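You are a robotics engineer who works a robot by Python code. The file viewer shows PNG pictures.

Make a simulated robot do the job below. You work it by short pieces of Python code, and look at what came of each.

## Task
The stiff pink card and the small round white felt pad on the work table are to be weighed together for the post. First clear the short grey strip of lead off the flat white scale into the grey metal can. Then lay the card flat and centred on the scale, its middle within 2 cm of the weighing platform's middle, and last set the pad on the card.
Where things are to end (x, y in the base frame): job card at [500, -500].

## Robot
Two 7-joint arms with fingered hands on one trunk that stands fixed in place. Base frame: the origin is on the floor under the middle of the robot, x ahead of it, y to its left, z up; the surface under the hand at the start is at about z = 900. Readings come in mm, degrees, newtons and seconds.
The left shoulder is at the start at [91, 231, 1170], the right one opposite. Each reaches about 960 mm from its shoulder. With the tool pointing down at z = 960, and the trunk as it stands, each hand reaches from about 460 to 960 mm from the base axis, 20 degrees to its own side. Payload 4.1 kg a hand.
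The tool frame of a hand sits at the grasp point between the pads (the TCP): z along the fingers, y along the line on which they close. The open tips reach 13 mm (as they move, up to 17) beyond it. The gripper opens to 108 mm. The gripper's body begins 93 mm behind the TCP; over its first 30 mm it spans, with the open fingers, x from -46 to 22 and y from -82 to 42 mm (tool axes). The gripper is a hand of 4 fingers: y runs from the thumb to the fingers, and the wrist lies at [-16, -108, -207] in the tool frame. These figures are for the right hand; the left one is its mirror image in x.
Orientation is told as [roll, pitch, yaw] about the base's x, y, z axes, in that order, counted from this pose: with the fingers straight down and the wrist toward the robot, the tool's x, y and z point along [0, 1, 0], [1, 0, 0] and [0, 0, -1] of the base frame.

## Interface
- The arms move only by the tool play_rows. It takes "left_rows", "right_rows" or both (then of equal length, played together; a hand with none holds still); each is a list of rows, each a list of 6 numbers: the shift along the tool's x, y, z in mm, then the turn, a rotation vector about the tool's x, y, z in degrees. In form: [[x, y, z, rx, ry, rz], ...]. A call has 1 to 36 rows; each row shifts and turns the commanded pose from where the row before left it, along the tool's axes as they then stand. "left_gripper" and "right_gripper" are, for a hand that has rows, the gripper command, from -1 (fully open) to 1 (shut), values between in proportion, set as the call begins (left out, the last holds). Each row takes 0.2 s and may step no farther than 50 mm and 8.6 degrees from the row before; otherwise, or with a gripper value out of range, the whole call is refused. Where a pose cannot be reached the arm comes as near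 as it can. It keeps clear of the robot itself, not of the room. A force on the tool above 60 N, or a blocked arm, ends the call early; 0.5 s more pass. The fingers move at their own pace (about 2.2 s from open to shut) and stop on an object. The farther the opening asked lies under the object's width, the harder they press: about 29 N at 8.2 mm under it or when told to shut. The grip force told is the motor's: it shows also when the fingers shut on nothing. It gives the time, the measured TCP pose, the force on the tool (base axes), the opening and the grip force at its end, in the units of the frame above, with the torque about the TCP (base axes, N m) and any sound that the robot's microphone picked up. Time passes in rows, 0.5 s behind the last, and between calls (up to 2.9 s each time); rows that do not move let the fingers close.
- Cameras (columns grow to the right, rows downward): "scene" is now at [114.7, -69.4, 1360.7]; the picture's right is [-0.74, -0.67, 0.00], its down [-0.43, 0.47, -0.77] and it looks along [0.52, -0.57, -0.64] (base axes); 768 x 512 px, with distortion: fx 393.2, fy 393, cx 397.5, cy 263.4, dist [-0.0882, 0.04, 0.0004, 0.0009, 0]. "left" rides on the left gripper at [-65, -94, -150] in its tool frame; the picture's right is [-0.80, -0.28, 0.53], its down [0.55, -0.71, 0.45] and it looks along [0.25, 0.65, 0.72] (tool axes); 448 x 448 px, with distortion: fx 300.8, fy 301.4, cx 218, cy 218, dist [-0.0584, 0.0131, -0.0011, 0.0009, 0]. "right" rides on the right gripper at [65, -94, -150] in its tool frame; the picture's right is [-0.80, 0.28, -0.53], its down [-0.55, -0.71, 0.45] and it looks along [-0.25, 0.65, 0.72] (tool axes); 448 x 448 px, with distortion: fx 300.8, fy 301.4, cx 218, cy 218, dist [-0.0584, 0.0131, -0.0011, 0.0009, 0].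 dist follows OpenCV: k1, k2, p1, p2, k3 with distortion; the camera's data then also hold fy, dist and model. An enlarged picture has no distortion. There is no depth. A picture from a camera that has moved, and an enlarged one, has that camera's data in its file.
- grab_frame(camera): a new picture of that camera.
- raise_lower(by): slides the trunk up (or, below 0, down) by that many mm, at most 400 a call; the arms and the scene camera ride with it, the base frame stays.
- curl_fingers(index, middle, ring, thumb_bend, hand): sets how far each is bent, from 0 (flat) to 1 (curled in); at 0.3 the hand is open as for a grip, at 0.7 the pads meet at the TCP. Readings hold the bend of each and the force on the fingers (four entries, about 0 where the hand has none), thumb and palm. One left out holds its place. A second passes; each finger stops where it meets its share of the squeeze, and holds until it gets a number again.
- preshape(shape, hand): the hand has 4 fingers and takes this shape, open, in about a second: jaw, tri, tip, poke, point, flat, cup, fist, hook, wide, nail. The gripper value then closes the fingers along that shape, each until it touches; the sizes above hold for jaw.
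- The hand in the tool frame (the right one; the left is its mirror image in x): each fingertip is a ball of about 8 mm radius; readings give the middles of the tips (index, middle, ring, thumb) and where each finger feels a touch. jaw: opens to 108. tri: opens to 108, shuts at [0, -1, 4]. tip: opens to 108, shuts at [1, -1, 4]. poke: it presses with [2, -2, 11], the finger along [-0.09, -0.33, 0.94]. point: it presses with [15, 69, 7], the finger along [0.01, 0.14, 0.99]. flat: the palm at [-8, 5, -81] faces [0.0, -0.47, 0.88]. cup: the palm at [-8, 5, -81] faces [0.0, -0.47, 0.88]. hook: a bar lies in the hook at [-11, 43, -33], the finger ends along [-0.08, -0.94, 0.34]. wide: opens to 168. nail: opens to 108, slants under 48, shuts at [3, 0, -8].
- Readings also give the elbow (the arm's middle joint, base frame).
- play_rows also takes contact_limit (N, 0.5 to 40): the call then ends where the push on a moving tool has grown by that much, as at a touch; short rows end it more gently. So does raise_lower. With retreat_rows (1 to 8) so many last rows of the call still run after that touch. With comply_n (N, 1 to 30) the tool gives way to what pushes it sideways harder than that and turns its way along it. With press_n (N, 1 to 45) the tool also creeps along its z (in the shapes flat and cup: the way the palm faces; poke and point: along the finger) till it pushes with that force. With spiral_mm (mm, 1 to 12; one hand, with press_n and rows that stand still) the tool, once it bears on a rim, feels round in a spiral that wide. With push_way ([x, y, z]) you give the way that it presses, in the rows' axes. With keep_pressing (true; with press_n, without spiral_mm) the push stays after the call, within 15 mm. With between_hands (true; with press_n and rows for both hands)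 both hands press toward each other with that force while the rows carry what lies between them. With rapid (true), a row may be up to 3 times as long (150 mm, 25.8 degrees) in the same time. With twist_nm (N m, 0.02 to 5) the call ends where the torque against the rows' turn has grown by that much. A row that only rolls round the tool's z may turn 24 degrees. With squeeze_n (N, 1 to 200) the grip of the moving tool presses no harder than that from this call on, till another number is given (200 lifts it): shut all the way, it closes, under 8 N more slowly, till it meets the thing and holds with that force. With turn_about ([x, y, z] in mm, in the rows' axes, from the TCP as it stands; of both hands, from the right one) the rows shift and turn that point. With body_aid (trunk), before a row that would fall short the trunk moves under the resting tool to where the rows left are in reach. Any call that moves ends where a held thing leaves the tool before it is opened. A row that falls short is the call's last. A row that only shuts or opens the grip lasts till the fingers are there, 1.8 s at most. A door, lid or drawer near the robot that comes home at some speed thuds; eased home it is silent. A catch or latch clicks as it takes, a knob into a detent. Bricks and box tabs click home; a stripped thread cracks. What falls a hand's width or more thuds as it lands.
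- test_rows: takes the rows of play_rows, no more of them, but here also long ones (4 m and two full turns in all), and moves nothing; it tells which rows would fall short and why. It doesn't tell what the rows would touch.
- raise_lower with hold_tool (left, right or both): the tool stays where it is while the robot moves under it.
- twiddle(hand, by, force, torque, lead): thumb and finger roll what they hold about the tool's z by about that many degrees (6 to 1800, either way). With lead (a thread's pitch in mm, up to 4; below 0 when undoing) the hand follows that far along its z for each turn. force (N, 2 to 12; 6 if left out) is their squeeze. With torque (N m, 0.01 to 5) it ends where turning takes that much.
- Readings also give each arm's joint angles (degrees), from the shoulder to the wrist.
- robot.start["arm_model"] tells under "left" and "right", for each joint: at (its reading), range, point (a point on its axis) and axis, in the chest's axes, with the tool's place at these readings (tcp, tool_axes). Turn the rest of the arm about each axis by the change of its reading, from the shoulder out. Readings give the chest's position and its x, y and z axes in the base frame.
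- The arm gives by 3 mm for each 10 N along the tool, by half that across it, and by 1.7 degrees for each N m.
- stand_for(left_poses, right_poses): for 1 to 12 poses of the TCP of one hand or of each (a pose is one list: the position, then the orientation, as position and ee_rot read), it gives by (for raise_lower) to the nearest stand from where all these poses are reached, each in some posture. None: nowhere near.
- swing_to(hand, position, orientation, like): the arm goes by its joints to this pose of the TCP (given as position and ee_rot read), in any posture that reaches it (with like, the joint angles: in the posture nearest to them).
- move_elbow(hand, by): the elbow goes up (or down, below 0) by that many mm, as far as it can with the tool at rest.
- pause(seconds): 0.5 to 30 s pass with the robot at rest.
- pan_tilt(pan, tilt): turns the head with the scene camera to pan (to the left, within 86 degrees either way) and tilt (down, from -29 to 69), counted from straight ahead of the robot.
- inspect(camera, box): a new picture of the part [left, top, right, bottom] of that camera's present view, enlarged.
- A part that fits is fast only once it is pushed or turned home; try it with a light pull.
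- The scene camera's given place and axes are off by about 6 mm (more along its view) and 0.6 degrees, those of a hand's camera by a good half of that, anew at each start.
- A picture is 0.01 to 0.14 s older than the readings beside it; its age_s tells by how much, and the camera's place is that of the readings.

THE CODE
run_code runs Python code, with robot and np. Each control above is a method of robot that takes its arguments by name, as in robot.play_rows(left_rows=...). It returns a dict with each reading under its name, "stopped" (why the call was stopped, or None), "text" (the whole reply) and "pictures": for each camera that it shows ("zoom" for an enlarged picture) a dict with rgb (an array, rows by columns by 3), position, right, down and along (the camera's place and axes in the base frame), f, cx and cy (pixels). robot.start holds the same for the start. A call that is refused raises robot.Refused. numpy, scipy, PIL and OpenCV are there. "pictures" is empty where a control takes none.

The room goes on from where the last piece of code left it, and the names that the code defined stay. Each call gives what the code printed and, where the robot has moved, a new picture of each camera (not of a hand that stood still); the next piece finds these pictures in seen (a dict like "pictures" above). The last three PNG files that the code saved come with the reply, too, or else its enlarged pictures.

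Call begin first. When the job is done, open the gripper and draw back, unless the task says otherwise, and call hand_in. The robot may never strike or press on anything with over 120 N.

Request:
begin()

```text
The code runs in /workdir/runs/start0.
t: 0.0
left_position: [572.7, -26.0, 1224.6]
left_ee_rot: [0.1, 0.1, -0.1]
left_contact_force: [-0.6, -0.5, -0.2]
left_torque: [0.02, 0.03, 0.0]
left_width: 107.5
left_finger_force: 0.1
left_shape: jaw
left_bend: [0.3, 0.3, 0.3, 0.3]
left_finger forces: [0.0, 0.0, 0.0, 0.0, 0.1, 0.0]
left_fingertips: [[-9.5, 60.6, 4.4], [10.0, 61.2, 4.0], [28.0, 63.0, 0.5], [7.3, -61.2, 2.4]]
left_joint angles: [107.2, 41.0, -59.5, 111.7, 80.9, -102.9, 91.4]
left_elbow: [431.1, 319.8, 1325.8]
right_position: [414.3, -485.7, 1186.0]
right_ee_rot: [0.0, 0.1, 0.1]
right_contact_force: [-0.9, 0.5, 0.1]
right_torque: [0.02, -0.09, -0.05]
right_width: 107.6
right_finger_force: 0.0
right_shape: jaw
right_bend: [0.3, 0.3, 0.3, 0.3]
right_finger forces: [0.0, 0.1, 0.0, 0.0, 0.1, 0.1]
right_fingertips: [[8.9, 61.1, 4.2], [-10.1, 62.1, 3.4], [-28.1, 62.1, -0.3], [-6.6, -60.2, 2.2]]
right_joint angles: [-1.8, 88.5, 50.8, 128.8, 96.9, -99.9, 37.9]
right_elbow: [85.0, -622.7, 1154.3]
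trunk travel left (down, up): [-650.0, 290.0]
chest position: [3.9, -3.2, 1143.3]
chest axes: [[1.0, -0.0004, -0.0031], [0.0004, 1.0, 0.0019], [0.0031, -0.0019, 1.0]]
head pan, tilt: [-47.8, 39.2]
at 0 s; pictures: scene, right, left
```

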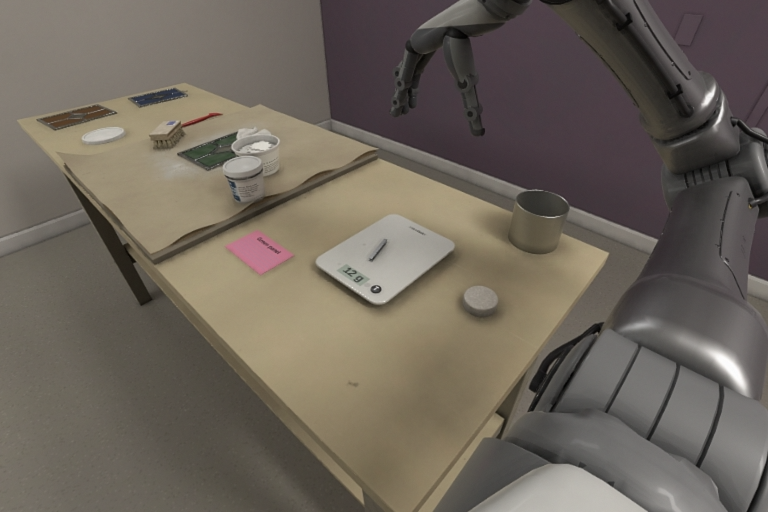

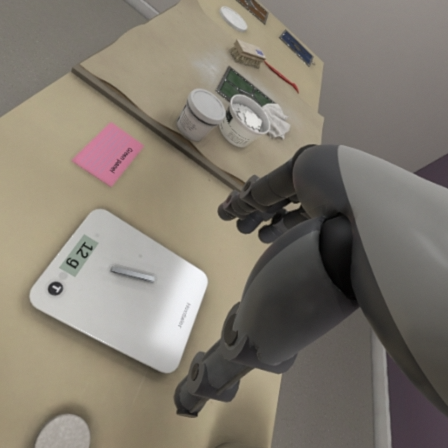

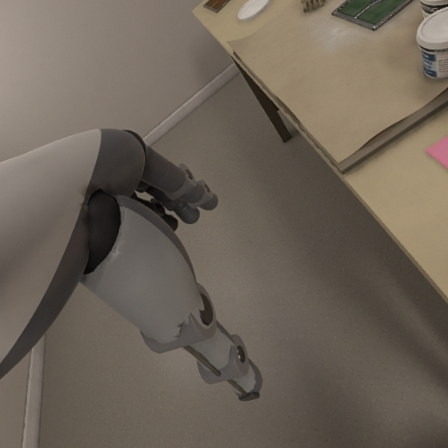

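```python
import numpy as np, cv2, json
from PIL import Image
s=robot.start
print(s.keys())
for k,v in s['pictures'].items():
    print(k,{a:(b if a!='rgb' else b.shape) for a,b in v.items()})
print(s['arm_model'])
z1=robot.inspect(camera='scene',box=[200,170,600,370])
print({a:(b if a!='rgb' else b.shape) for a,b in z1['pictures']['zoom'].items()})
z2=robot.inspect(camera='scene',box=[305,200,465,310])
z3=robot.inspect(camera='scene',box=[215,215,310,290])
```

```text
dict_keys(['stopped', 'text', 't', 'left_position', 'left_ee_rot', 'left_contact_force', 'left_torque', 'left_width', 'left_finger_force', 'left_shape', 'left_bend', 'left_finger forces', 'left_fingertips', 'left_joint angles', 'left_elbow', 'right_position', 'right_ee_rot', 'right_contact_force', 'right_torque', 'right_width', 'right_finger_force', 'right_shape', 'right_bend', 'right_finger forces', 'right_fingertips', 'right_joint angles', 'right_elbow', 'trunk travel left (down, up)', 'chest position', 'chest axes', 'head pan, tilt', 'pictures', 'arm_model'])
scene {'position': array([ 114.7,  -69.4, 1360.7]), 'right': array([-0.7405, -0.672 ,  0.001 ]), 'down': array([-0.4274,  0.4698, -0.7724]), 'along': array([ 0.5186, -0.5724, -0.6351]), 'f': 393.2, 'cx': 397.5, 'cy': 263.4, 'fy': 393.0, 'dist': array([-0.0882,  0.04  ,  0.0004,  0.0009,  0.    ]), 'model': 'radial', 'age_s': 0.016, 'rgb': (512, 768, 3)}
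right {'position': array([ 319.3, -419.3, 1336.7]), 'right': array([ 0.2833, -0.7982,  0.5316]), 'down': array([-0.7071, -0.5483, -0.4465]), 'along': array([ 0.648 , -0.2494, -0.7196]), 'f': 300.8, 'cx': 218.0, 'cy': 218.0, 'fy': 301.4, 'dist': array([-0.0584,  0.0131, -0.0011,  0.0009,  0.    ]), 'model': 'radial', 'age_s': 0.042, 'rgb': (448, 448, 3)}
left {'position': array([ 477.5,  -90.6, 1377. ]), 'right': array([-0.2838, -0.7967, -0.5336]), 'down': array([-0.7046,  0.5507, -0.4475]), 'along': array([ 0.6504,  0.249 , -0.7176]), 'f': 300.8, 'cx': 218.0, 'cy': 218.0, 'fy': 301.4, 'dist': array([-0.0584,  0.0131, -0.0011,  0.0009,  0.    ]), 'model': 'radial', 'age_s': 0.021, 'rgb': (448, 448, 3)}
{'left': {'at': [107.18, 40.98, -59.54, 111.74, 80.87, -102.91, 91.41], 'range': [[-66.0, 170.0], [-23.0, 147.0], [-147.0, 147.0], [2.0, 144.0], [-164.0, 164.0], [-115.0, 115.0], [-172.0, 172.0]], 'point': [[66.5, 167.9, 0.2], [87.2, 233.2, 27.0], [187.5, 268.4, 70.6], [427.2, 321.2, 182.7], [438.5, 216.5, 215.2], [455.6, -3.6, 292.0], [489.0, -3.7, 248.3]], 'axis': [[0.0009, -0.9559, -0.2937], [-0.2981, -0.2806, 0.9124], [-0.873, -0.3063, -0.3794], [0.4526, -0.2193, -0.8643], [0.1547, 0.9739, -0.1661], [-0.7953, 0.023, -0.6058], [-0.6059, 0.0024, 0.7955]], 'slides': [False, False, False, False, False, False, False], 'tcp': [564.9, -20.4, 85.7], 'tool_axes': [[0.0003, 1.0, -0.0028], [1.0, -0.0003, 0.0051], [0.0051, -0.0028, -1.0]]}, 'right': {'at': [-1.82, 88.5, 50.84, 128.76, 96.87, -99.87, 37.85], 'range': [[-66.0, 170.0], [-23.0, 147.0], [-147.0, 147.0], [2.0, 144.0], [-164.0, 164.0], [-115.0, 115.0], [-172.0, 172.0]], 'point': [[66.5, -163.4, 0.8], [65.8, -237.0, 1.0], [64.6, -351.9, -1.8], [82.5, -620.6, 15.7], [149.5, -581.6, 94.0], [296.9, -496.8, 254.5], [330.2, -496.9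, 210.7]], 'axis': [[-0.0009, -0.9548, 0.2974], [-0.9996, 0.0094, 0.0272], [-0.0101, -0.9997, -0.024], [-0.7581, -0.008, 0.6521], [0.5148, 0.6065, 0.6059], [0.4882, -0.7884, 0.3743], [0.606, -0.0024, -0.7955]], 'slides': [False, False, False, False, False, False, False], 'tcp': [406.2, -481.2, 48.0], 'tool_axes': [[-0.0001, 1.0, -0.0032], [1.0, 0.0001, 0.0052], [0.0052, -0.0031, -1.0]]}}
{'position': array([ 114.7,  -69.4, 1360.7]), 'right': array([-0.7405, -0.672 ,  0.001 ]), 'down': array([-0.4274,  0.4698, -0.7724]), 'along': array([ 0.5186, -0.5724, -0.6351]), 'f': 735.6, 'cx': 379.6, 'cy': 243.3, 'age_s': 0.016, 'rgb': (512, 768, 3)}
at 0 s; pictures: 002_zoom.png, 003_zoom.png, 004_zoom.png
```

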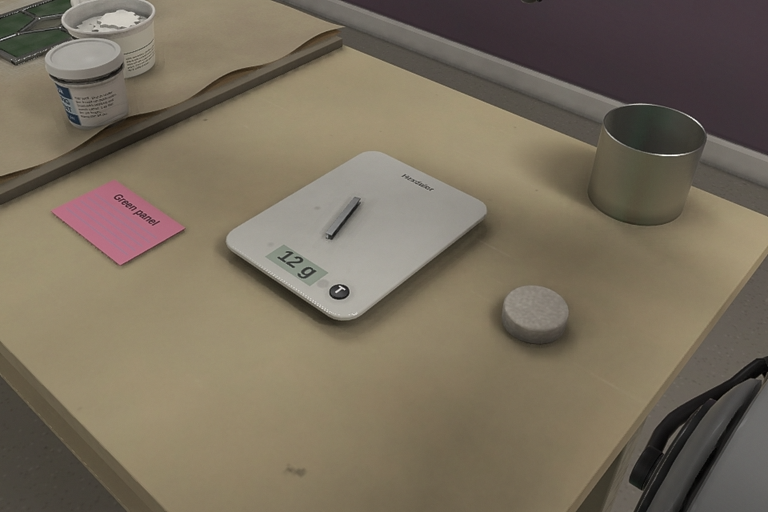

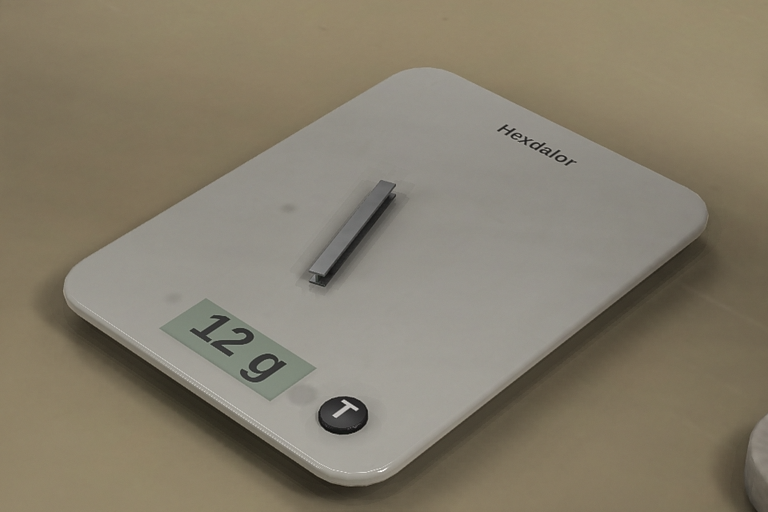

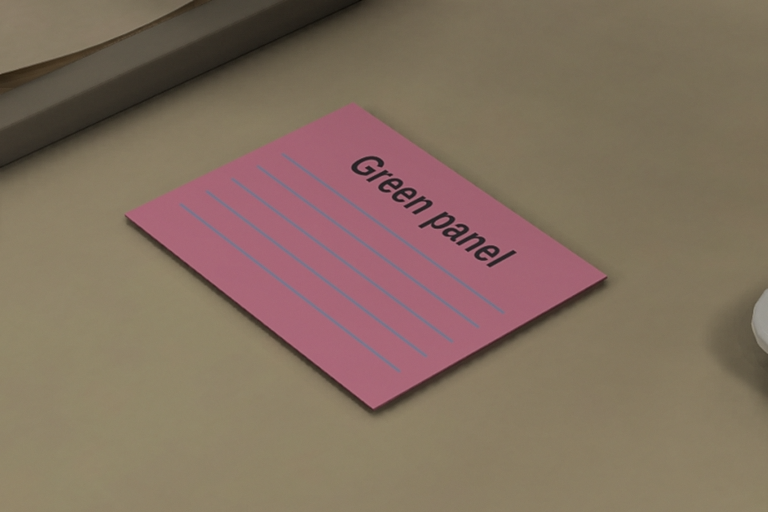

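```python
from scipy.spatial.transform import Rotation as Rot
np.set_printoptions(precision=1,suppress=True,linewidth=150)
def Kd(p):
    K=np.array([[p['f'],0,p['cx']],[0,p.get('fy',p['f']),p['cy']],[0,0,1.]])
    return K,np.array(p.get('dist',np.zeros(5)),float)
def CR(p): return np.array([p['right'],p['down'],p['along']],float).T
def ray(p,uv):
    K,d=Kd(p)
    n=cv2.undistortPointsIter(np.array([[uv]],float),K,d,None,None,(3,100,1e-9))[0,0] if hasattr(cv2,'undistortPointsIter') else cv2.undistortPoints(np.array([[uv]],float),K,d)[0,0]
    v=CR(p)@np.array([n[0],n[1],1.]); return np.array(p['position'],float),v/np.linalg.norm(v)
def onz(p,uv,z):
    o,v=ray(p,uv); return o+v*(z-o[2])/v[2]
def proj(p,X):
    K,d=Kd(p); X=np.atleast_2d(np.array(X,float))
    c=(X-p['position'])@CR(p)
    return cv2.projectPoints(c,np.zeros(3),np.zeros(3),K,d)[0][:,0]
def tri(*obs):
    A=np.zeros((3,3));b=np.zeros(3);rs=[]
    for p,uv in obs:
        o,v=ray(p,uv);M=np.eye(3)-np.outer(v,v);A+=M;b+=M@o;rs.append((o,M))
    X=np.linalg.solve(A,b);return X,np.array([np.linalg.norm(M@(X-o)) for o,M in rs])
S0=s['pictures']['scene'];R0=s['pictures']['right'];L0=s['pictures']['left']
Z1=z1['pictures']['zoom'];Z2=z2['pictures']['zoom'];Z3=z3['pictures']['zoom']
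for n,a,b in [('cardA',(125,216),(112,122)),('cardB',(355,103),(143,148)),('cardC',(607,278),(111,186)),('cardD',(373,408),(73,159))]:
    print(n,tri((Z3,a),(R0,b)),onz(Z3,a,900))
print('T',tri((Z2,(343,412)),(R0,(55,288))))
print('lead',tri((Z2,(317,273)),(R0,(112,268))),tri((Z2,(388,183)),(R0,(155,278))))
for n,uv in [('tableFR',(609,254)),('tableNR',(405,512)),('edge1',(150,265)),('edge2',(360,480))]:
    print(n,onz(S0,uv,900))
print('pad',onz(Z1,(535,307),915), 'can bottom', onz(Z1,(637,190),900))
za=robot.inspect(camera='right',box=[20,190,220,390])
zb=robot.inspect(camera='right',box=[60,105,160,205])
zc=robot.inspect(camera='scene',box=[440,180,620,330])
```

```text
cardA (array([ 771.7, -294.1,  898.1]), array([6.4, 6.4])) [ 779.3 -293.2  900. ]
cardB (array([ 763.5, -368.9,  901.2]), array([9.6, 9.6])) [ 780.6 -370.2  900. ]
cardC (array([ 639. , -368.1,  903.3]), array([6.5, 6.5])) [ 651.8 -370.   900. ]
cardD (array([ 642.3, -294. ,  901.8]), array([5.3, 5.3])) [ 651.9 -294.4  900. ]
T (array([ 444.5, -392.5,  926. ]), array([7.5, 7.5]))
lead (array([ 504.9, -439.5,  927.1]), array([7.5, 7.5])) (array([ 525.8, -501. ,  926.2]), array([7.8, 7.8]))
tableFR [ 206.  -782.9  900. ]
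tableNR [ 206.1 -182.4  900. ]
edge1 [ 834.6 -165.7  900. ]
edge2 [ 265.1 -173.1  900. ]
pad [ 321.2 -497.3  915. ] can bottom [ 345.9 -739.3  900. ]
at 0 s; pictures: 005_zoom.png, 006_zoom.png, 007_zoom.png
```

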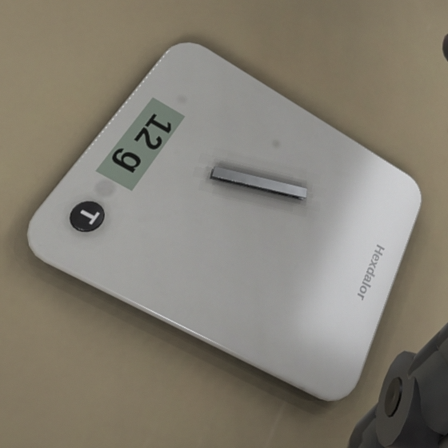

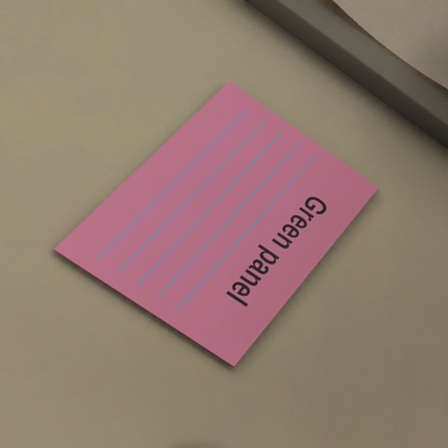

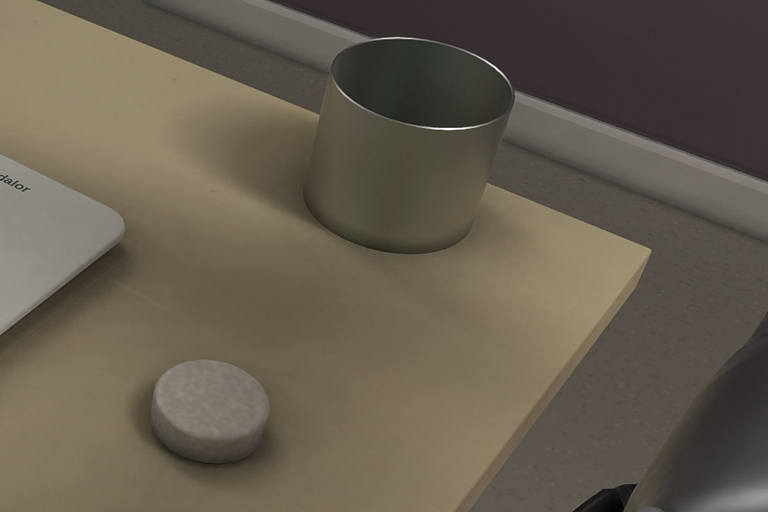

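```python
B0=np.array([[0,1,0],[1,0,0],[0,0,-1.]]).T
def Rof(e): return Rot.from_euler('xyz',e,degrees=True).as_matrix()@B0
def Eof(R): return Rot.from_matrix(R@B0.T).as_euler('xyz',degrees=True)
st=dict(robot.start); log=[]
def upd(r):
    for k,v in r.items():
        if k not in('pictures',): st[k]=v
    return r
def pose(h='right'): return np.array(st[h+'_position'],float),Rof(st[h+'_ee_rot'])
def mkrows(p0,R0_,p1,R1,step=30,astep=6,n=None):
    p1=np.array(p1,float)
    rv=Rot.from_matrix(R0_.T@R1).as_rotvec()
    if n is None: n=max(1,int(np.ceil(np.linalg.norm(p1-p0)/step)),int(np.ceil(np.degrees(np.linalg.norm(rv))/astep)))
    rows=[];R=R0_.copy();d=(p1-p0)/n
    for i in range(n):
        rows.append([float(x) for x in list(R.T@d)+list(np.degrees(rv/n))]);R=R@Rot.from_rotvec(rv/n).as_matrix()
    return rows
def show(r,h='right'):
    print('t',r.get('t'),'stop',r.get('stopped'),'|',h,'p',r[h+'_position'],'e',r[h+'_ee_rot'],'F',r[h+'_contact_force'],'w',r[h+'_width'],'ff',r[h+'_finger_force'],r[h+'_finger forces'])
    t=r['text']
    extra=[l for l in t.split('\n') if not l.startswith(('left_','right_','t:','chest','trunk travel','head pan'))]
    if extra: print('   ',extra)
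def go(p,e=None,h='right',step=30,astep=6,grip=None,n=None,hold=0,quiet=False,**kw):
    p0,R0_=pose(h); R1=R0_ if e is None else (Rof(e) if np.ndim(e)==1 else e)
    rows=mkrows(p0,R0_,p,R1,step,astep,n)+[[0.]*6]*hold
    while rows:
        a={h+'_rows':rows[:36]};rows=rows[36:]
        if grip is not None:a[h+'_gripper']=grip
        r=upd(robot.play_rows(**a,**kw))
        if r['stopped']:break
    if not quiet: show(r,h)
    return r
def test(p,e,h='right'):
    p0,R0_=pose(h); R1=Rof(e) if np.ndim(e)==1 else e
    r=robot.test_rows(**{h+'_rows':mkrows(p0,R0_,p,R1,40,8)});print(r['text']);return r
views={}
def snap(name,cam='right'):
    r=robot.grab_frame(camera=cam);p=r['pictures'][cam]
    views[name]=dict(p,cam=cam,pose=pose(cam) if cam!='scene' else None);return views[name]
def zoom(name,cam,box):
    r=robot.inspect(camera=cam,box=[int(b) for b in box]);p=r['pictures']['zoom']
    views[name]=dict(p,cam=cam,pose=pose(cam) if cam!='scene' else None);return views[name]
for n_,p_,c_ in [('S0',S0,'scene'),('R0',R0,'right'),('Z1',Z1,'scene'),('Z2',Z2,'scene'),('Z3',Z3,'scene'),('za',za['pictures']['zoom'],'right'),('zb',zb['pictures']['zoom'],'right'),('zc',zc['pictures']['zoom'],'scene')]:
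    views[n_]=dict(p_,cam=c_,pose=pose('right') if c_=='right' else None)
test([515,-470,1050],[0,0,19]); test([346,-730,1050],[0,0,0]); test([346,-730,1050],[0,0,-40])
r=go([515,-470,1060],[0,0,19])
print(r['text'])
snap('R1');
```

```text
every row is in reach
right fingertips at the last pose, as now bent (base frame): [[568.0, -441.0, 1048.0], [575.0, -459.0, 1048.0], [581.0, -476.0, 1052.0], [458.0, -496.0, 1050.0]]
every row is in reach
right fingertips at the last pose, as now bent (base frame): [[405.0, -720.0, 1048.0], [406.0, -739.0, 1048.0], [406.0, -757.0, 1052.0], [283.0, -736.0, 1050.0]]
every row is in reach
right fingertips at the last pose, as now bent (base frame): [[396.0, -761.0, 1048.0], [385.0, -777.0, 1048.0], [373.0, -790.0, 1052.0], [292.0, -695.0, 1050.0]]
t 2.3 stop None | right p [513.2, -468.5, 1061.0] e [-0.1, 0.0, 18.7] F [-0.2, -0.4, 0.0] w 107.6 ff 0.1 [0.0, 0.0, 0.0, 0.0, 0.1, 0.0]
    ["right joints allow a turn about the tool's z of: [150.0, -190.0]"]
t: 2.3
left_position: [572.7, -25.8, 1224.7]
left_ee_rot: [0.1, 0.1, -0.1]
left_contact_force: [0.1, -0.2, -0.5]
left_torque: [-0.02, 0.02, 0.01]
left_width: 107.5
left_finger_force: 0.1
left_shape: jaw
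left_bend: [0.3, 0.3, 0.3, 0.3]
left_finger forces: [0.0, 0.0, 0.0, 0.1, 0.0, 0.1]
left_fingertips: [[-9.5, 60.6, 4.4], [10.0, 61.2, 4.0], [28.0, 63.0, 0.5], [7.3, -61.2, 2.4]]
left_joint angles: [107.2, 41.0, -59.5, 111.7, 81.0, -103.0, 91.4]
left_elbow: [431.1, 319.8, 1325.8]
right_position: [513.2, -468.5, 1061.0]
right_ee_rot: [-0.1, 0.0, 18.7]
right_contact_force: [-0.2, -0.4, 0.0]
right_torque: [0.0, 0.0, 0.01]
right_width: 107.6
right_finger_force: 0.1
right_shape: jaw
right_bend: [0.3, 0.3, 0.3, 0.3]
right_finger forces: [0.0, 0.0, 0.0, 0.0, 0.1, 0.0]
right_fingertips: [[8.9, 61.1, 4.2], [-10.1, 62.1, 3.4], [-28.1, 62.1, -0.3], [-6.6, -60.2, 2.2]]
right_joint angles: [4.3, 88.2, 18.0, 123.5, 90.0, -73.9, 17.2]
right_elbow: [111.1, -622.1, 1145.4]
right joints allow a turn about the tool's z of: [150.0, -190.0]
trunk travel left (down, up): [-650.0, 290.0]
chest position: [4.3, -3.2, 1143.3]
chest axes: [[1.0, 0.0001, -0.0034], [0.0, 1.0, 0.002], [0.0034, -0.002, 1.0]]
head pan, tilt: [-47.8, 39.2]
at 2 s; pictures: scene, right
```

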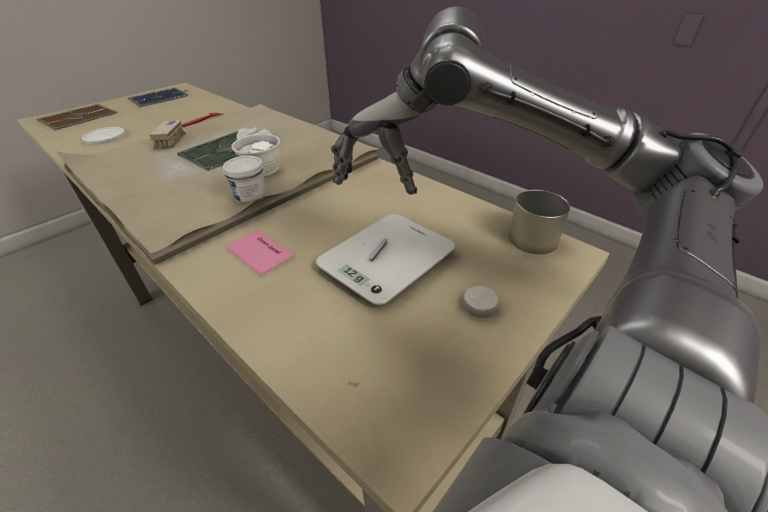

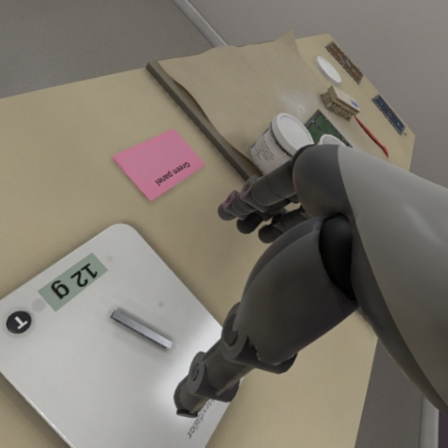

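```python
def zoomat(name,cam,X,half):
    p=robot.grab_frame(camera=cam)['pictures'][cam]
    u,v=proj(p,X)[0];H,W=p['rgb'].shape[:2]
    hx=half*W/H
    u=np.clip(u,hx,W-hx);v=np.clip(v,half,H-half)
    return zoom(name,cam,[u-hx,v-half,u+hx,v+half])
cardc=[708,-331,901];Tc=[444,-392,925]
def sett(n):
    upd(robot.pause(seconds=0.5));snap(n);zoomat(n+'c','right',cardc,60);zoomat(n+'t','right',Tc,50)
sett('R1')
for n,p,e in [('R2',[520,-400,1100],[0,0,-35]),('R3',[600,-480,1120],[0,0,70]),('R4',[560,-330,1150],[0,0,-70]),('R5',[420,-480,1080],[0,0,10])]:
    go(p,e); sett(n)
def sheet(names,fn,cols=3):
    ims=[views[n]['rgb'] for n in names]
    h=max(i.shape[0] for i in ims);w=max(i.shape[1] for i in ims)
    rows=(len(ims)+cols-1)//cols
    o=np.zeros((rows*h,cols*w,3),np.uint8)
    for k,i in enumerate(ims): o[k//cols*h:k//cols*h+i.shape[0],k%cols*w:k%cols*w+i.shape[1]]=i
    Image.fromarray(o).save(fn)
sheet(['R1','R2','R3','R4','R5'],'a.png')
sheet([n+'c' for n in ['R1','R2','R3','R4','R5']],'b.png')
sheet([n+'t' for n in ['R1','R2','R3','R4','R5']],'c.png')
```

```text
t 5.2 stop None | right p [519.7, -400.0, 1100.1] e [0.1, 0.0, -34.7] F [-0.2, -0.4, -0.3] w 107.6 ff 0.0 [0.0, 0.1, 0.0, 0.0, 0.0, 0.0]
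    ["right joints allow a turn about the tool's z of: [100.0, -250.0]"]
t 9.8 stop None | right p [599.6, -480.4, 1119.9] e [0.0, -0.4, 70.2] F [0.3, -0.2, -0.7] w 107.6 ff 0.0 [0.0, 0.1, 0.0, 0.0, 0.1, 0.1]
    ["right joints allow a turn about the tool's z of: [240.0, -40.0]"]
t 15.4 stop None | right p [560.5, -329.2, 1151.3] e [-0.1, -0.1, -70.3] F [-0.7, 0.4, -0.3] w 107.6 ff 0.1 [0.0, 0.1, 0.0, 0.0, 0.0, 0.0]
    ["right joints allow a turn about the tool's z of: [70.0, -280.0]"]
t 19.1 stop None | right p [418.9, -481.1, 1080.4] e [-0.2, -0.3, 10.1] F [-0.3, -0.7, 0.9] w 107.6 ff 0.1 [0.0, 0.0, 0.0, 0.0, 0.0, 0.0]
    ["right joints allow a turn about the tool's z of: [20.0, -200.0]"]
at 20 s; pictures: scene, right, a.png, b.png, c.png
```

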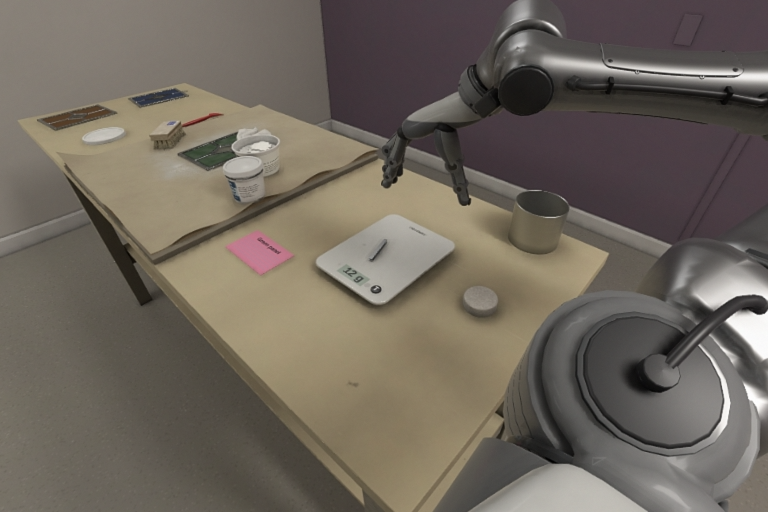

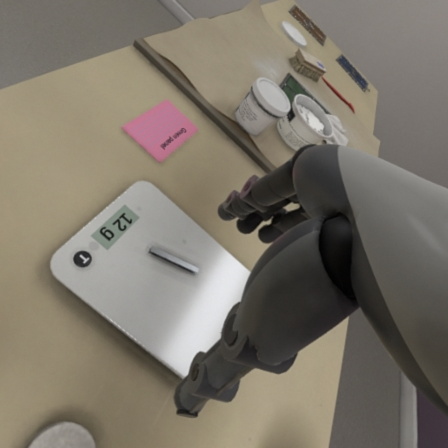

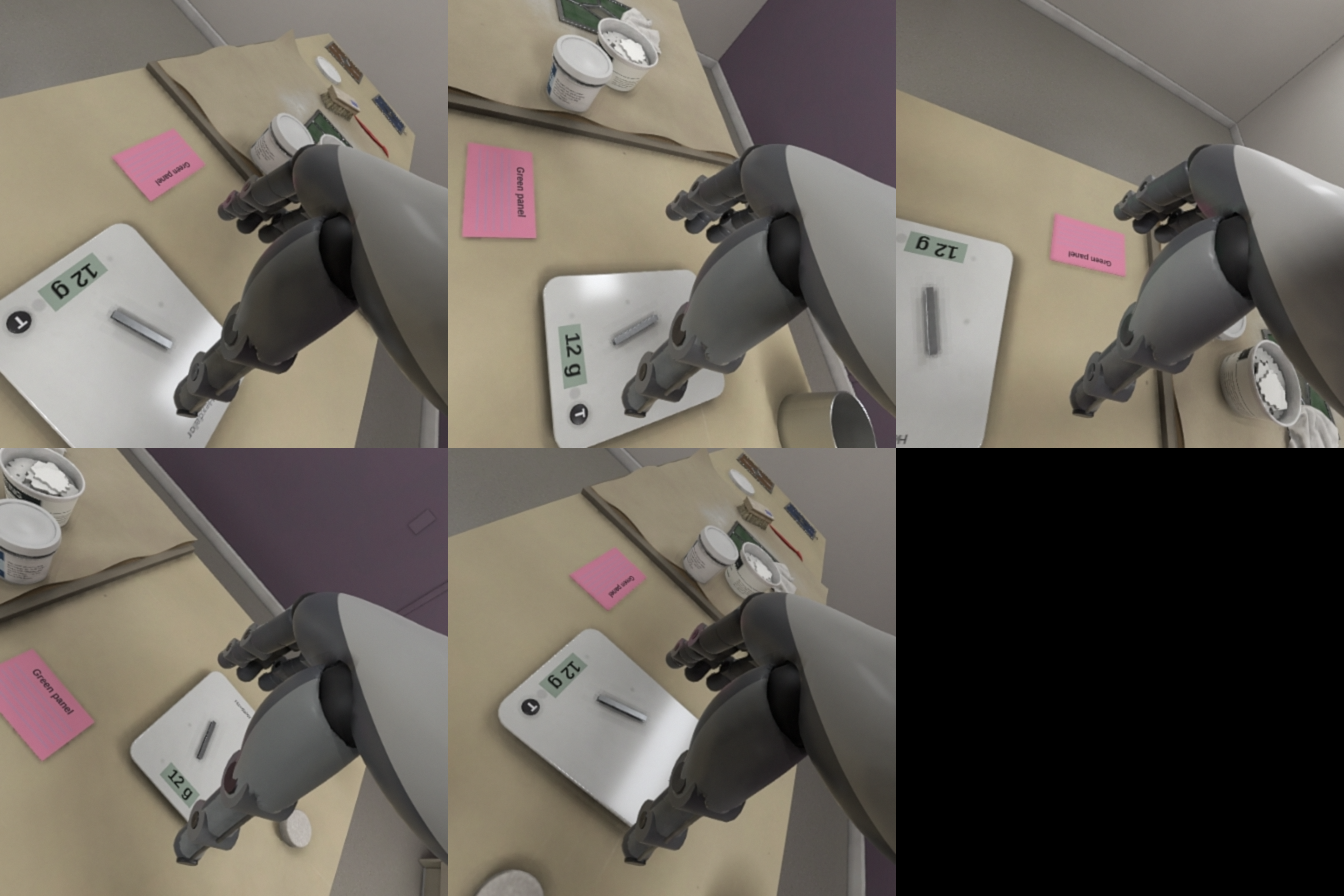

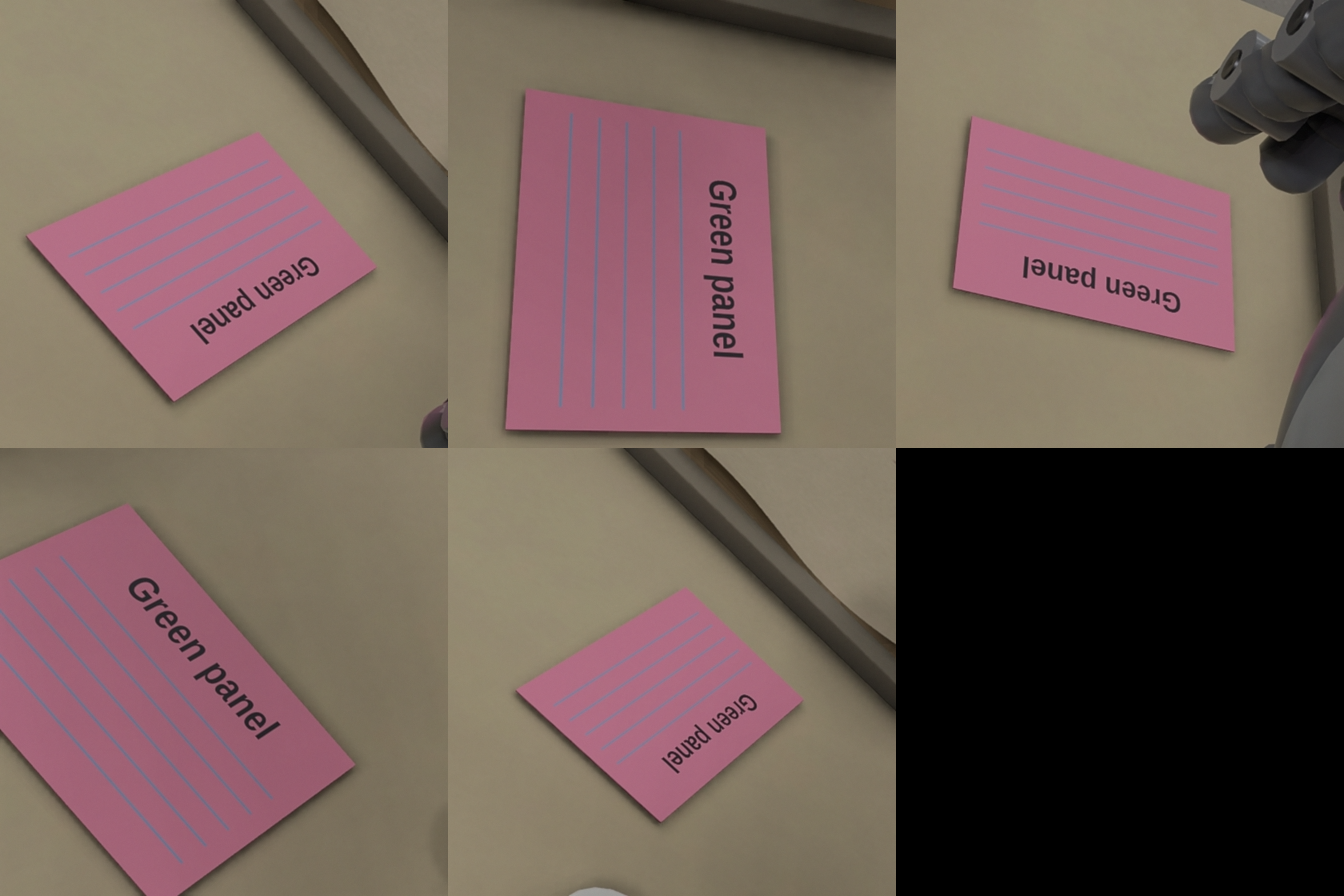

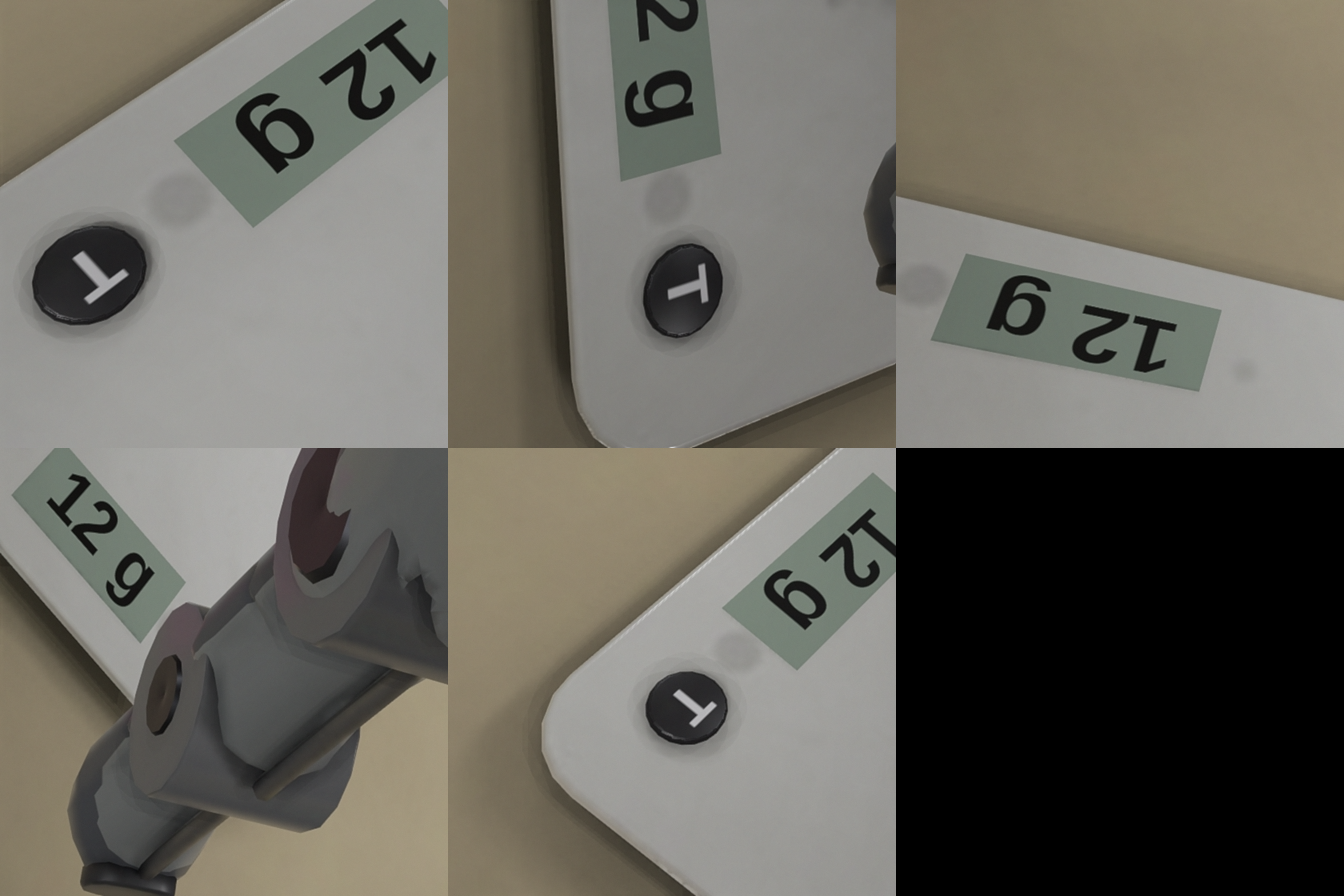

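```python
from scipy.optimize import least_squares
obs={'R1c':dict(A=(259,132),B=(376,268),C=(174,402),D=(26,236)),
'R2c':dict(A=(78,90),B=(318,128),C=(333,433),D=(58,429)),
'R3c':dict(D=(76,116),A=(333,194),B=(339,351),C=(57,288)),
'R4c':dict(B=(129,56),C=(355,317)),
'R5c':dict(A=(238,139),B=(355,254),C=(213,375),D=(68,244)),
'zb':dict(A=(231,83),B=(378,188),C=(234,366),D=(54,248)),
'Z3':dict(A=(125,216),B=(355,103),C=(607,278),D=(373,408)),
'R1t':dict(d1=(174,141),d2=(253,227)),
'R2t':dict(d1=(173,181),d2=(273,153)),
'R3t':dict(d1=(70,254),d2=(35,340),d3=(303,391),d4=(325,310)),
'R4t':dict(d4=(12,47),d1=(140,194),d2=(186,134)),
'R5t':dict(d1=(274,160),d2=(349,222),d4=(425,25)),
'za':dict(d1=(96,171),d2=(131,191),d3=(185,116),d4=(152,97)),
'Z2':dict(d1=(270,401),d2=(316,368),d3=(206,298),d4=(160,329))}
cal={'right':np.zeros(6),'scene':np.zeros(6),'left':np.zeros(6)}
def fix(p,c=None,cam=None):
    c=cal[cam or p['cam']] if c is None else c
    R=CR(p);q=dict(p);q['position']=np.array(p['position'])+R@c[:3]
    R2=R@Rot.from_rotvec(np.radians(c[3:])).as_matrix()
    q['right'],q['down'],q['along']=R2.T;return q
names=['A','B','C','D','d1','d2','d3','d4']
X0=np.array([[772,-294,901],[772,-370,901],[645,-370,901],[645,-294,901],[470,-380,922],[470,-400,922],[530,-400,922],[530,-380,922]],float)
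def res(x):
    P=x[12:].reshape(-1,3);out=[]
    for vn,o in obs.items():
        p=views[vn];q=fix(p,x[:6] if p['cam']=='right' else x[6:12])
        for k,uv in o.items():
            oo,v=ray(q,uv);d=P[names.index(k)]-oo
            out+=list((d-v*(d@v))/0.7)
    out+=list(x[:3]/3)+list(x[3:6]/0.4)+list(x[6:9]/6)+list(x[9:12]/0.6)
    return np.array(out)
sol=least_squares(res,np.r_[np.zeros(12),X0.ravel()])
np.set_printoptions(precision=2)
print(sol.x[:6],sol.x[6:12]);print(dict(zip(names,sol.x[12:].reshape(-1,3))));print(np.sqrt(np.mean(sol.fun[:-12]**2))*.7)
cal['right']=sol.x[:6];cal['scene']=sol.x[6:12]
def ortho(p,z,x0,x1,y0,y1,sc=2,fn=None,grid=20):
    # picture: up = +x, left = +y
    q=fix(p)
    xs=x1-np.arange(int((x1-x0)*sc))/sc; ys=y1-np.arange(int((y1-y0)*sc))/sc
    X,Y=np.meshgrid(xs,ys,indexing='ij')
    P=np.stack([X,Y,np.full_like(X,z)],-1).reshape(-1,3)
    c=(P-q['position'])@CR(q);K,d=Kd(q)
    a=c[:,0]/c[:,2];b=c[:,1]/c[:,2];r2=a*a+b*b;k=1+d[0]*r2+d[1]*r2*r2
    u=K[0,0]*(a*k+2*d[2]*a*b+d[3]*(r2+2*a*a))+K[0,2];v=K[1,1]*(b*k+d[2]*(r2+2*b*b)+2*d[3]*a*b)+K[1,2]
    u[c[:,2]<=0]=-1
    im=cv2.remap(np.ascontiguousarray(p['rgb']),u.reshape(X.shape).astype('f4'),v.reshape(X.shape).astype('f4'),cv2.INTER_CUBIC)
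    if grid:
        ov=im.copy()
        for x in range(int(np.ceil(x0/grid)*grid),int(x1),grid):
            r_=int(round((x1-x)*sc));cv2.line(ov,(0,r_),(im.shape[1],r_),(0,255,255),1)
        for y in range(int(np.ceil(y0/grid)*grid),int(y1),grid):
            c_=int(round((y1-y)*sc));cv2.line(ov,(c_,0),(c_,im.shape[0]),(0,255,255),1)
        im=cv2.addWeighted(im,.75,ov,.25,0)
        for x in range(int(np.ceil(x0/grid)*grid),int(x1),grid): cv2.putText(im,str(x),(0,int((x1-x)*sc)-2),0,.35,(255,255,0),1)
        for y in range(int(np.ceil(y0/grid)*grid),int(y1),grid*2): cv2.putText(im,str(y),(int((y1-y)*sc)+1,10),0,.35,(255,255,0),1)
    if fn: Image.fromarray(im).save(fn)
    return im
zs=np.mean(sol.x[12:].reshape(-1,3)[4:,2])
Image.fromarray(np.hstack([ortho(views['za'],zs,400,600,-610,-350,2.5),ortho(views['Z2'],zs,400,600,-610,-350,2.5)])).save('a.png')
ortho(views['S0'],900,180,900,-820,-120,1.4,'b.png',grid=50);
```

```text
[-2.06 -5.17  0.54 -0.05  0.46 -0.16] [ 4.77  2.06 -0.95 -0.17  0.43  0.3 ]
{'A': array([ 762.14, -297.41,  903.61]), 'B': array([ 762.67, -372.72,  903.02]), 'C': array([ 636.93, -372.24,  902.51]), 'D': array([ 636.25, -297.01,  903.55]), 'd1': array([ 470.16, -384.53,  918.77]), 'd2': array([ 470.03, -408.06,  918.91]), 'd3': array([ 529.16, -407.97,  919.32]), 'd4': array([ 529.54, -384.46,  918.87])}
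0.3564692321191899
at 20 s; pictures: a.png, b.png
```

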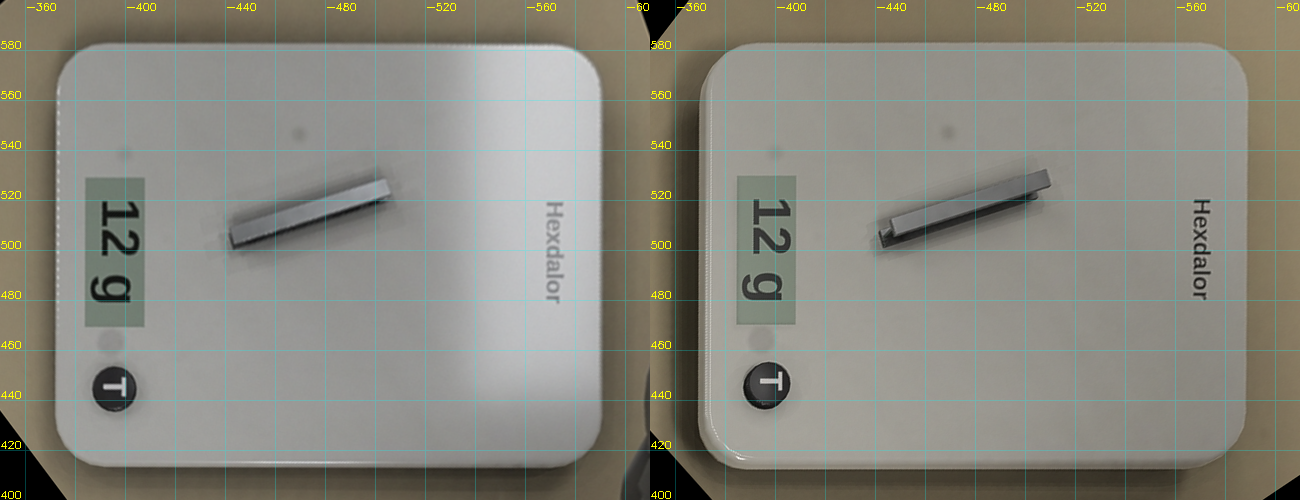

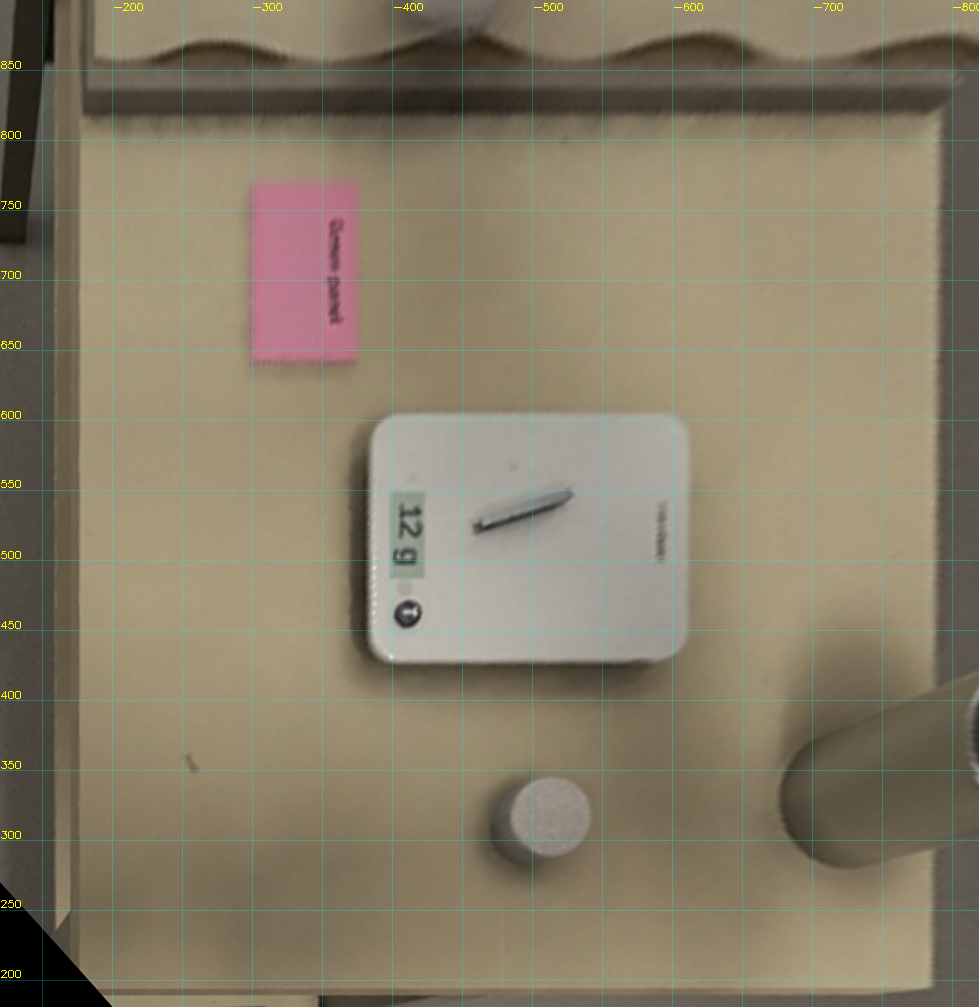

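```python
def fitcircle(p,uvs,z):
    P=np.array([onz(fix(p),uv,z)[:2] for uv in uvs]);A=np.c_[2*P,np.ones(len(P))]
    x=np.linalg.lstsq(A,(P**2).sum(1),rcond=None)[0];r=np.sqrt(x[2]+x[0]**2+x[1]**2)
    return x[:2],r,np.std(np.linalg.norm(P-x[:2],axis=1))
zc_=views['zc']
print('can bottom',fitcircle(zc_,[(304,196),(320,224),(360,246),(405,253),(445,247),(470,230)],901))
for z in (980,990,1000,1010):print('rim',z,fitcircle(zc_,[(331,68),(355,45),(400,37),(460,48),(505,76),(514,98),(495,121),(445,129),(385,118),(345,94)],z))
print('pad bottom',fitcircle(zc_,[(153,428),(170,450),(210,463),(245,457),(264,438)],901))
for z in (912,916,920,924):print('pad',z,fitcircle(zc_,[(152,396),(170,368),(205,360),(248,373),(269,405),(255,434),(218,443),(175,431)],z))
go([514,-473,1000],[0,0,18])
r=upd(robot.preshape(shape='nail',hand='right'));show(r);print(r['right_fingertips'])
for g in (0.2,0.5,0.62):
    r=upd(robot.play_rows(right_rows=[[0]*6]*4,right_gripper=g));print(g,r['right_width'],r['right_fingertips'])
snap('L1');zoomat('L1z','right',[514,-473,940],70);
```

```text
can bottom (array([ 327.73, -722.92]), np.float64(48.6125005192005), np.float64(0.5510629828979406))
rim 980 (array([ 329.88, -732.26]), np.float64(49.599825237291796), np.float64(0.46528867479611224))
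rim 990 (array([ 324.09, -714.84]), np.float64(48.29359116798988), np.float64(0.4530350848656498))
rim 1000 (array([ 318.29, -697.43]), np.float64(46.98735709868907), np.float64(0.44078149493527724))
rim 1010 (array([ 312.5 , -680.02]), np.float64(45.68112302939074), np.float64(0.4285279050048732))
pad bottom (array([ 308.67, -496.55]), np.float64(27.769537850365754), np.float64(0.3069419976257381))
pad 912 (array([ 310.5 , -499.75]), np.float64(28.533785138199896), np.float64(0.35966901669589835))
pad 916 (array([ 308.7 , -495.92]), np.float64(28.278857714151876), np.float64(0.35645565066353885))
pad 920 (array([ 306.91, -492.09]), np.float64(28.02393029009805), np.float64(0.3532422846311828))
pad 924 (array([ 305.12, -488.26]), np.float64(27.769002866044016), np.float64(0.3500289185988306))
t 21.2 stop None | right p [514.2, -471.4, 998.5] e [-0.2, 0.5, 18.1] F [0.6, 0.4, 0.3] w 107.6 ff 0.0 [0.0, 0.0, 0.1, 0.0, 0.1, 0.0]
    ["right joints allow a turn about the tool's z of: [140.0, -190.0]"]
t 22.1 stop None | right p [513.6, -472.3, 998.5] e [-0.2, 0.4, 18.0] F [0.0, 0.4, -0.4] w 99.6 ff 0.1 [0.0, 0.0, 0.1, 0.1, 0.0, 0.1]
[[1.2, 60.4, 3.2], [-9.7, -4.2, -48.7], [-27.0, -8.0, -55.2], [-6.6, -60.2, 2.2]]
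0.2 44.2 [[0.6, 28.6, -8.1], [-10.4, -4.1, -51.9], [-27.6, -8.0, -60.9], [-0.7, -29.3, -9.2]]
0.5 26.1 [[0.9, 21.5, -6.5], [-10.4, -4.1, -51.9], [-27.6, -8.0, -60.9], [0.7, -21.9, -9.4]]
0.62 20.3 [[2.0, 17.4, -8.0], [-8.5, -4.2, -50.6], [-27.6, -8.0, -60.9], [1.4, -16.9, -9.2]]
at 27 s; pictures: scene, right, 056_zoom.png
```

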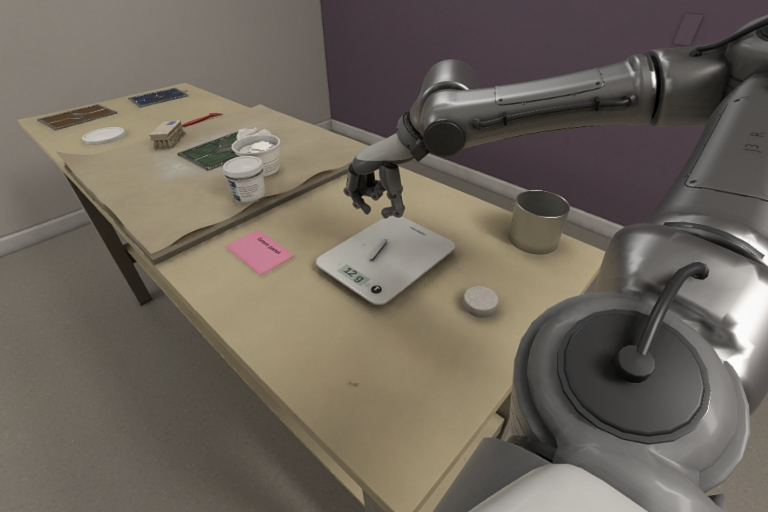

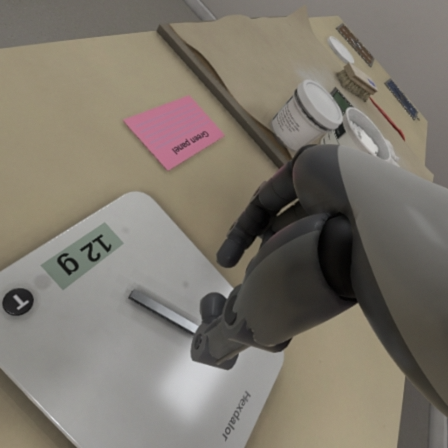

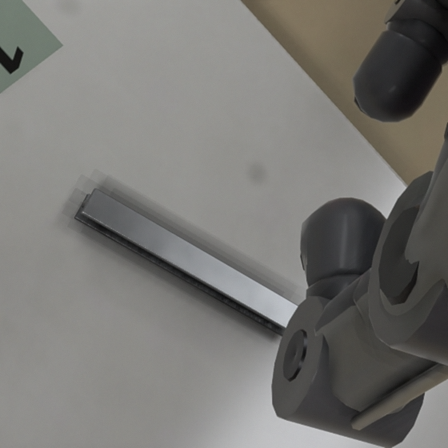

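```python
F=lambda n:fix(views[n])
pts=[]
for a,b,c in [((213,167),(308,271),(96,189)),((211,177),(324,276),(81,212)),((307,188),(381,180),None),((305,197),(396,184),None)]:
    o=[(F('za'),a),(F('Z2'),b)]+([(F('L1z'),c)] if c else [])
    X,e=tri(*o);print(X,e);pts.append(X)
pts=np.array(pts);c=pts.mean(0);d=pts[2:].mean(0)-pts[:2].mean(0);yawL=np.degrees(np.arctan2(d[1],d[0]))+90
print(c,yawL,np.linalg.norm(d))
R=Rof([0,0,yawL]);tgt=c-R@np.array([2,0,0]);tgt[2]=940
go(tgt,[0,0,yawL],step=15,hold=2);go(tgt,[0,0,yawL],hold=2)
snap('L2');zoomat('L2z','right',[514,-473,925],70);zoomat('L2s','scene',[514,-473,930],40);
```

```text
[ 506.31 -441.4   924.2 ] [0.62 1.04 1.  ]
[ 499.72 -443.34  924.21] [0.41 0.98 0.68]
[ 526.85 -502.98  924.24] [0.27 0.27]
[ 519.99 -504.47  924.79] [0.2 0.2]
[ 513.22 -473.05  924.36] 18.398096921648005 64.65599012400239
t 28.6 stop None | right p [513.8, -474.4, 940.6] e [0.2, 0.1, 18.3] F [1.2, 0.9, 0.2] w 20.3 ff 0.1 [0.1, 0.0, 0.0, 0.0, 0.1, 0.0]
    ["right joints allow a turn about the tool's z of: [140.0, 0.0]"]
t 29.3 stop None | right p [514.1, -474.8, 940.5] e [0.2, 0.0, 18.3] F [0.3, 0.0, 1.2] w 20.3 ff 0.1 [0.0, 0.0, 0.0, 0.1, 0.0, 0.0]
    ["right joints allow a turn about the tool's z of: [140.0, 0.0]"]
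at 29 s; pictures: scene, right, 062_zoom.png, 064_zoom.png
```

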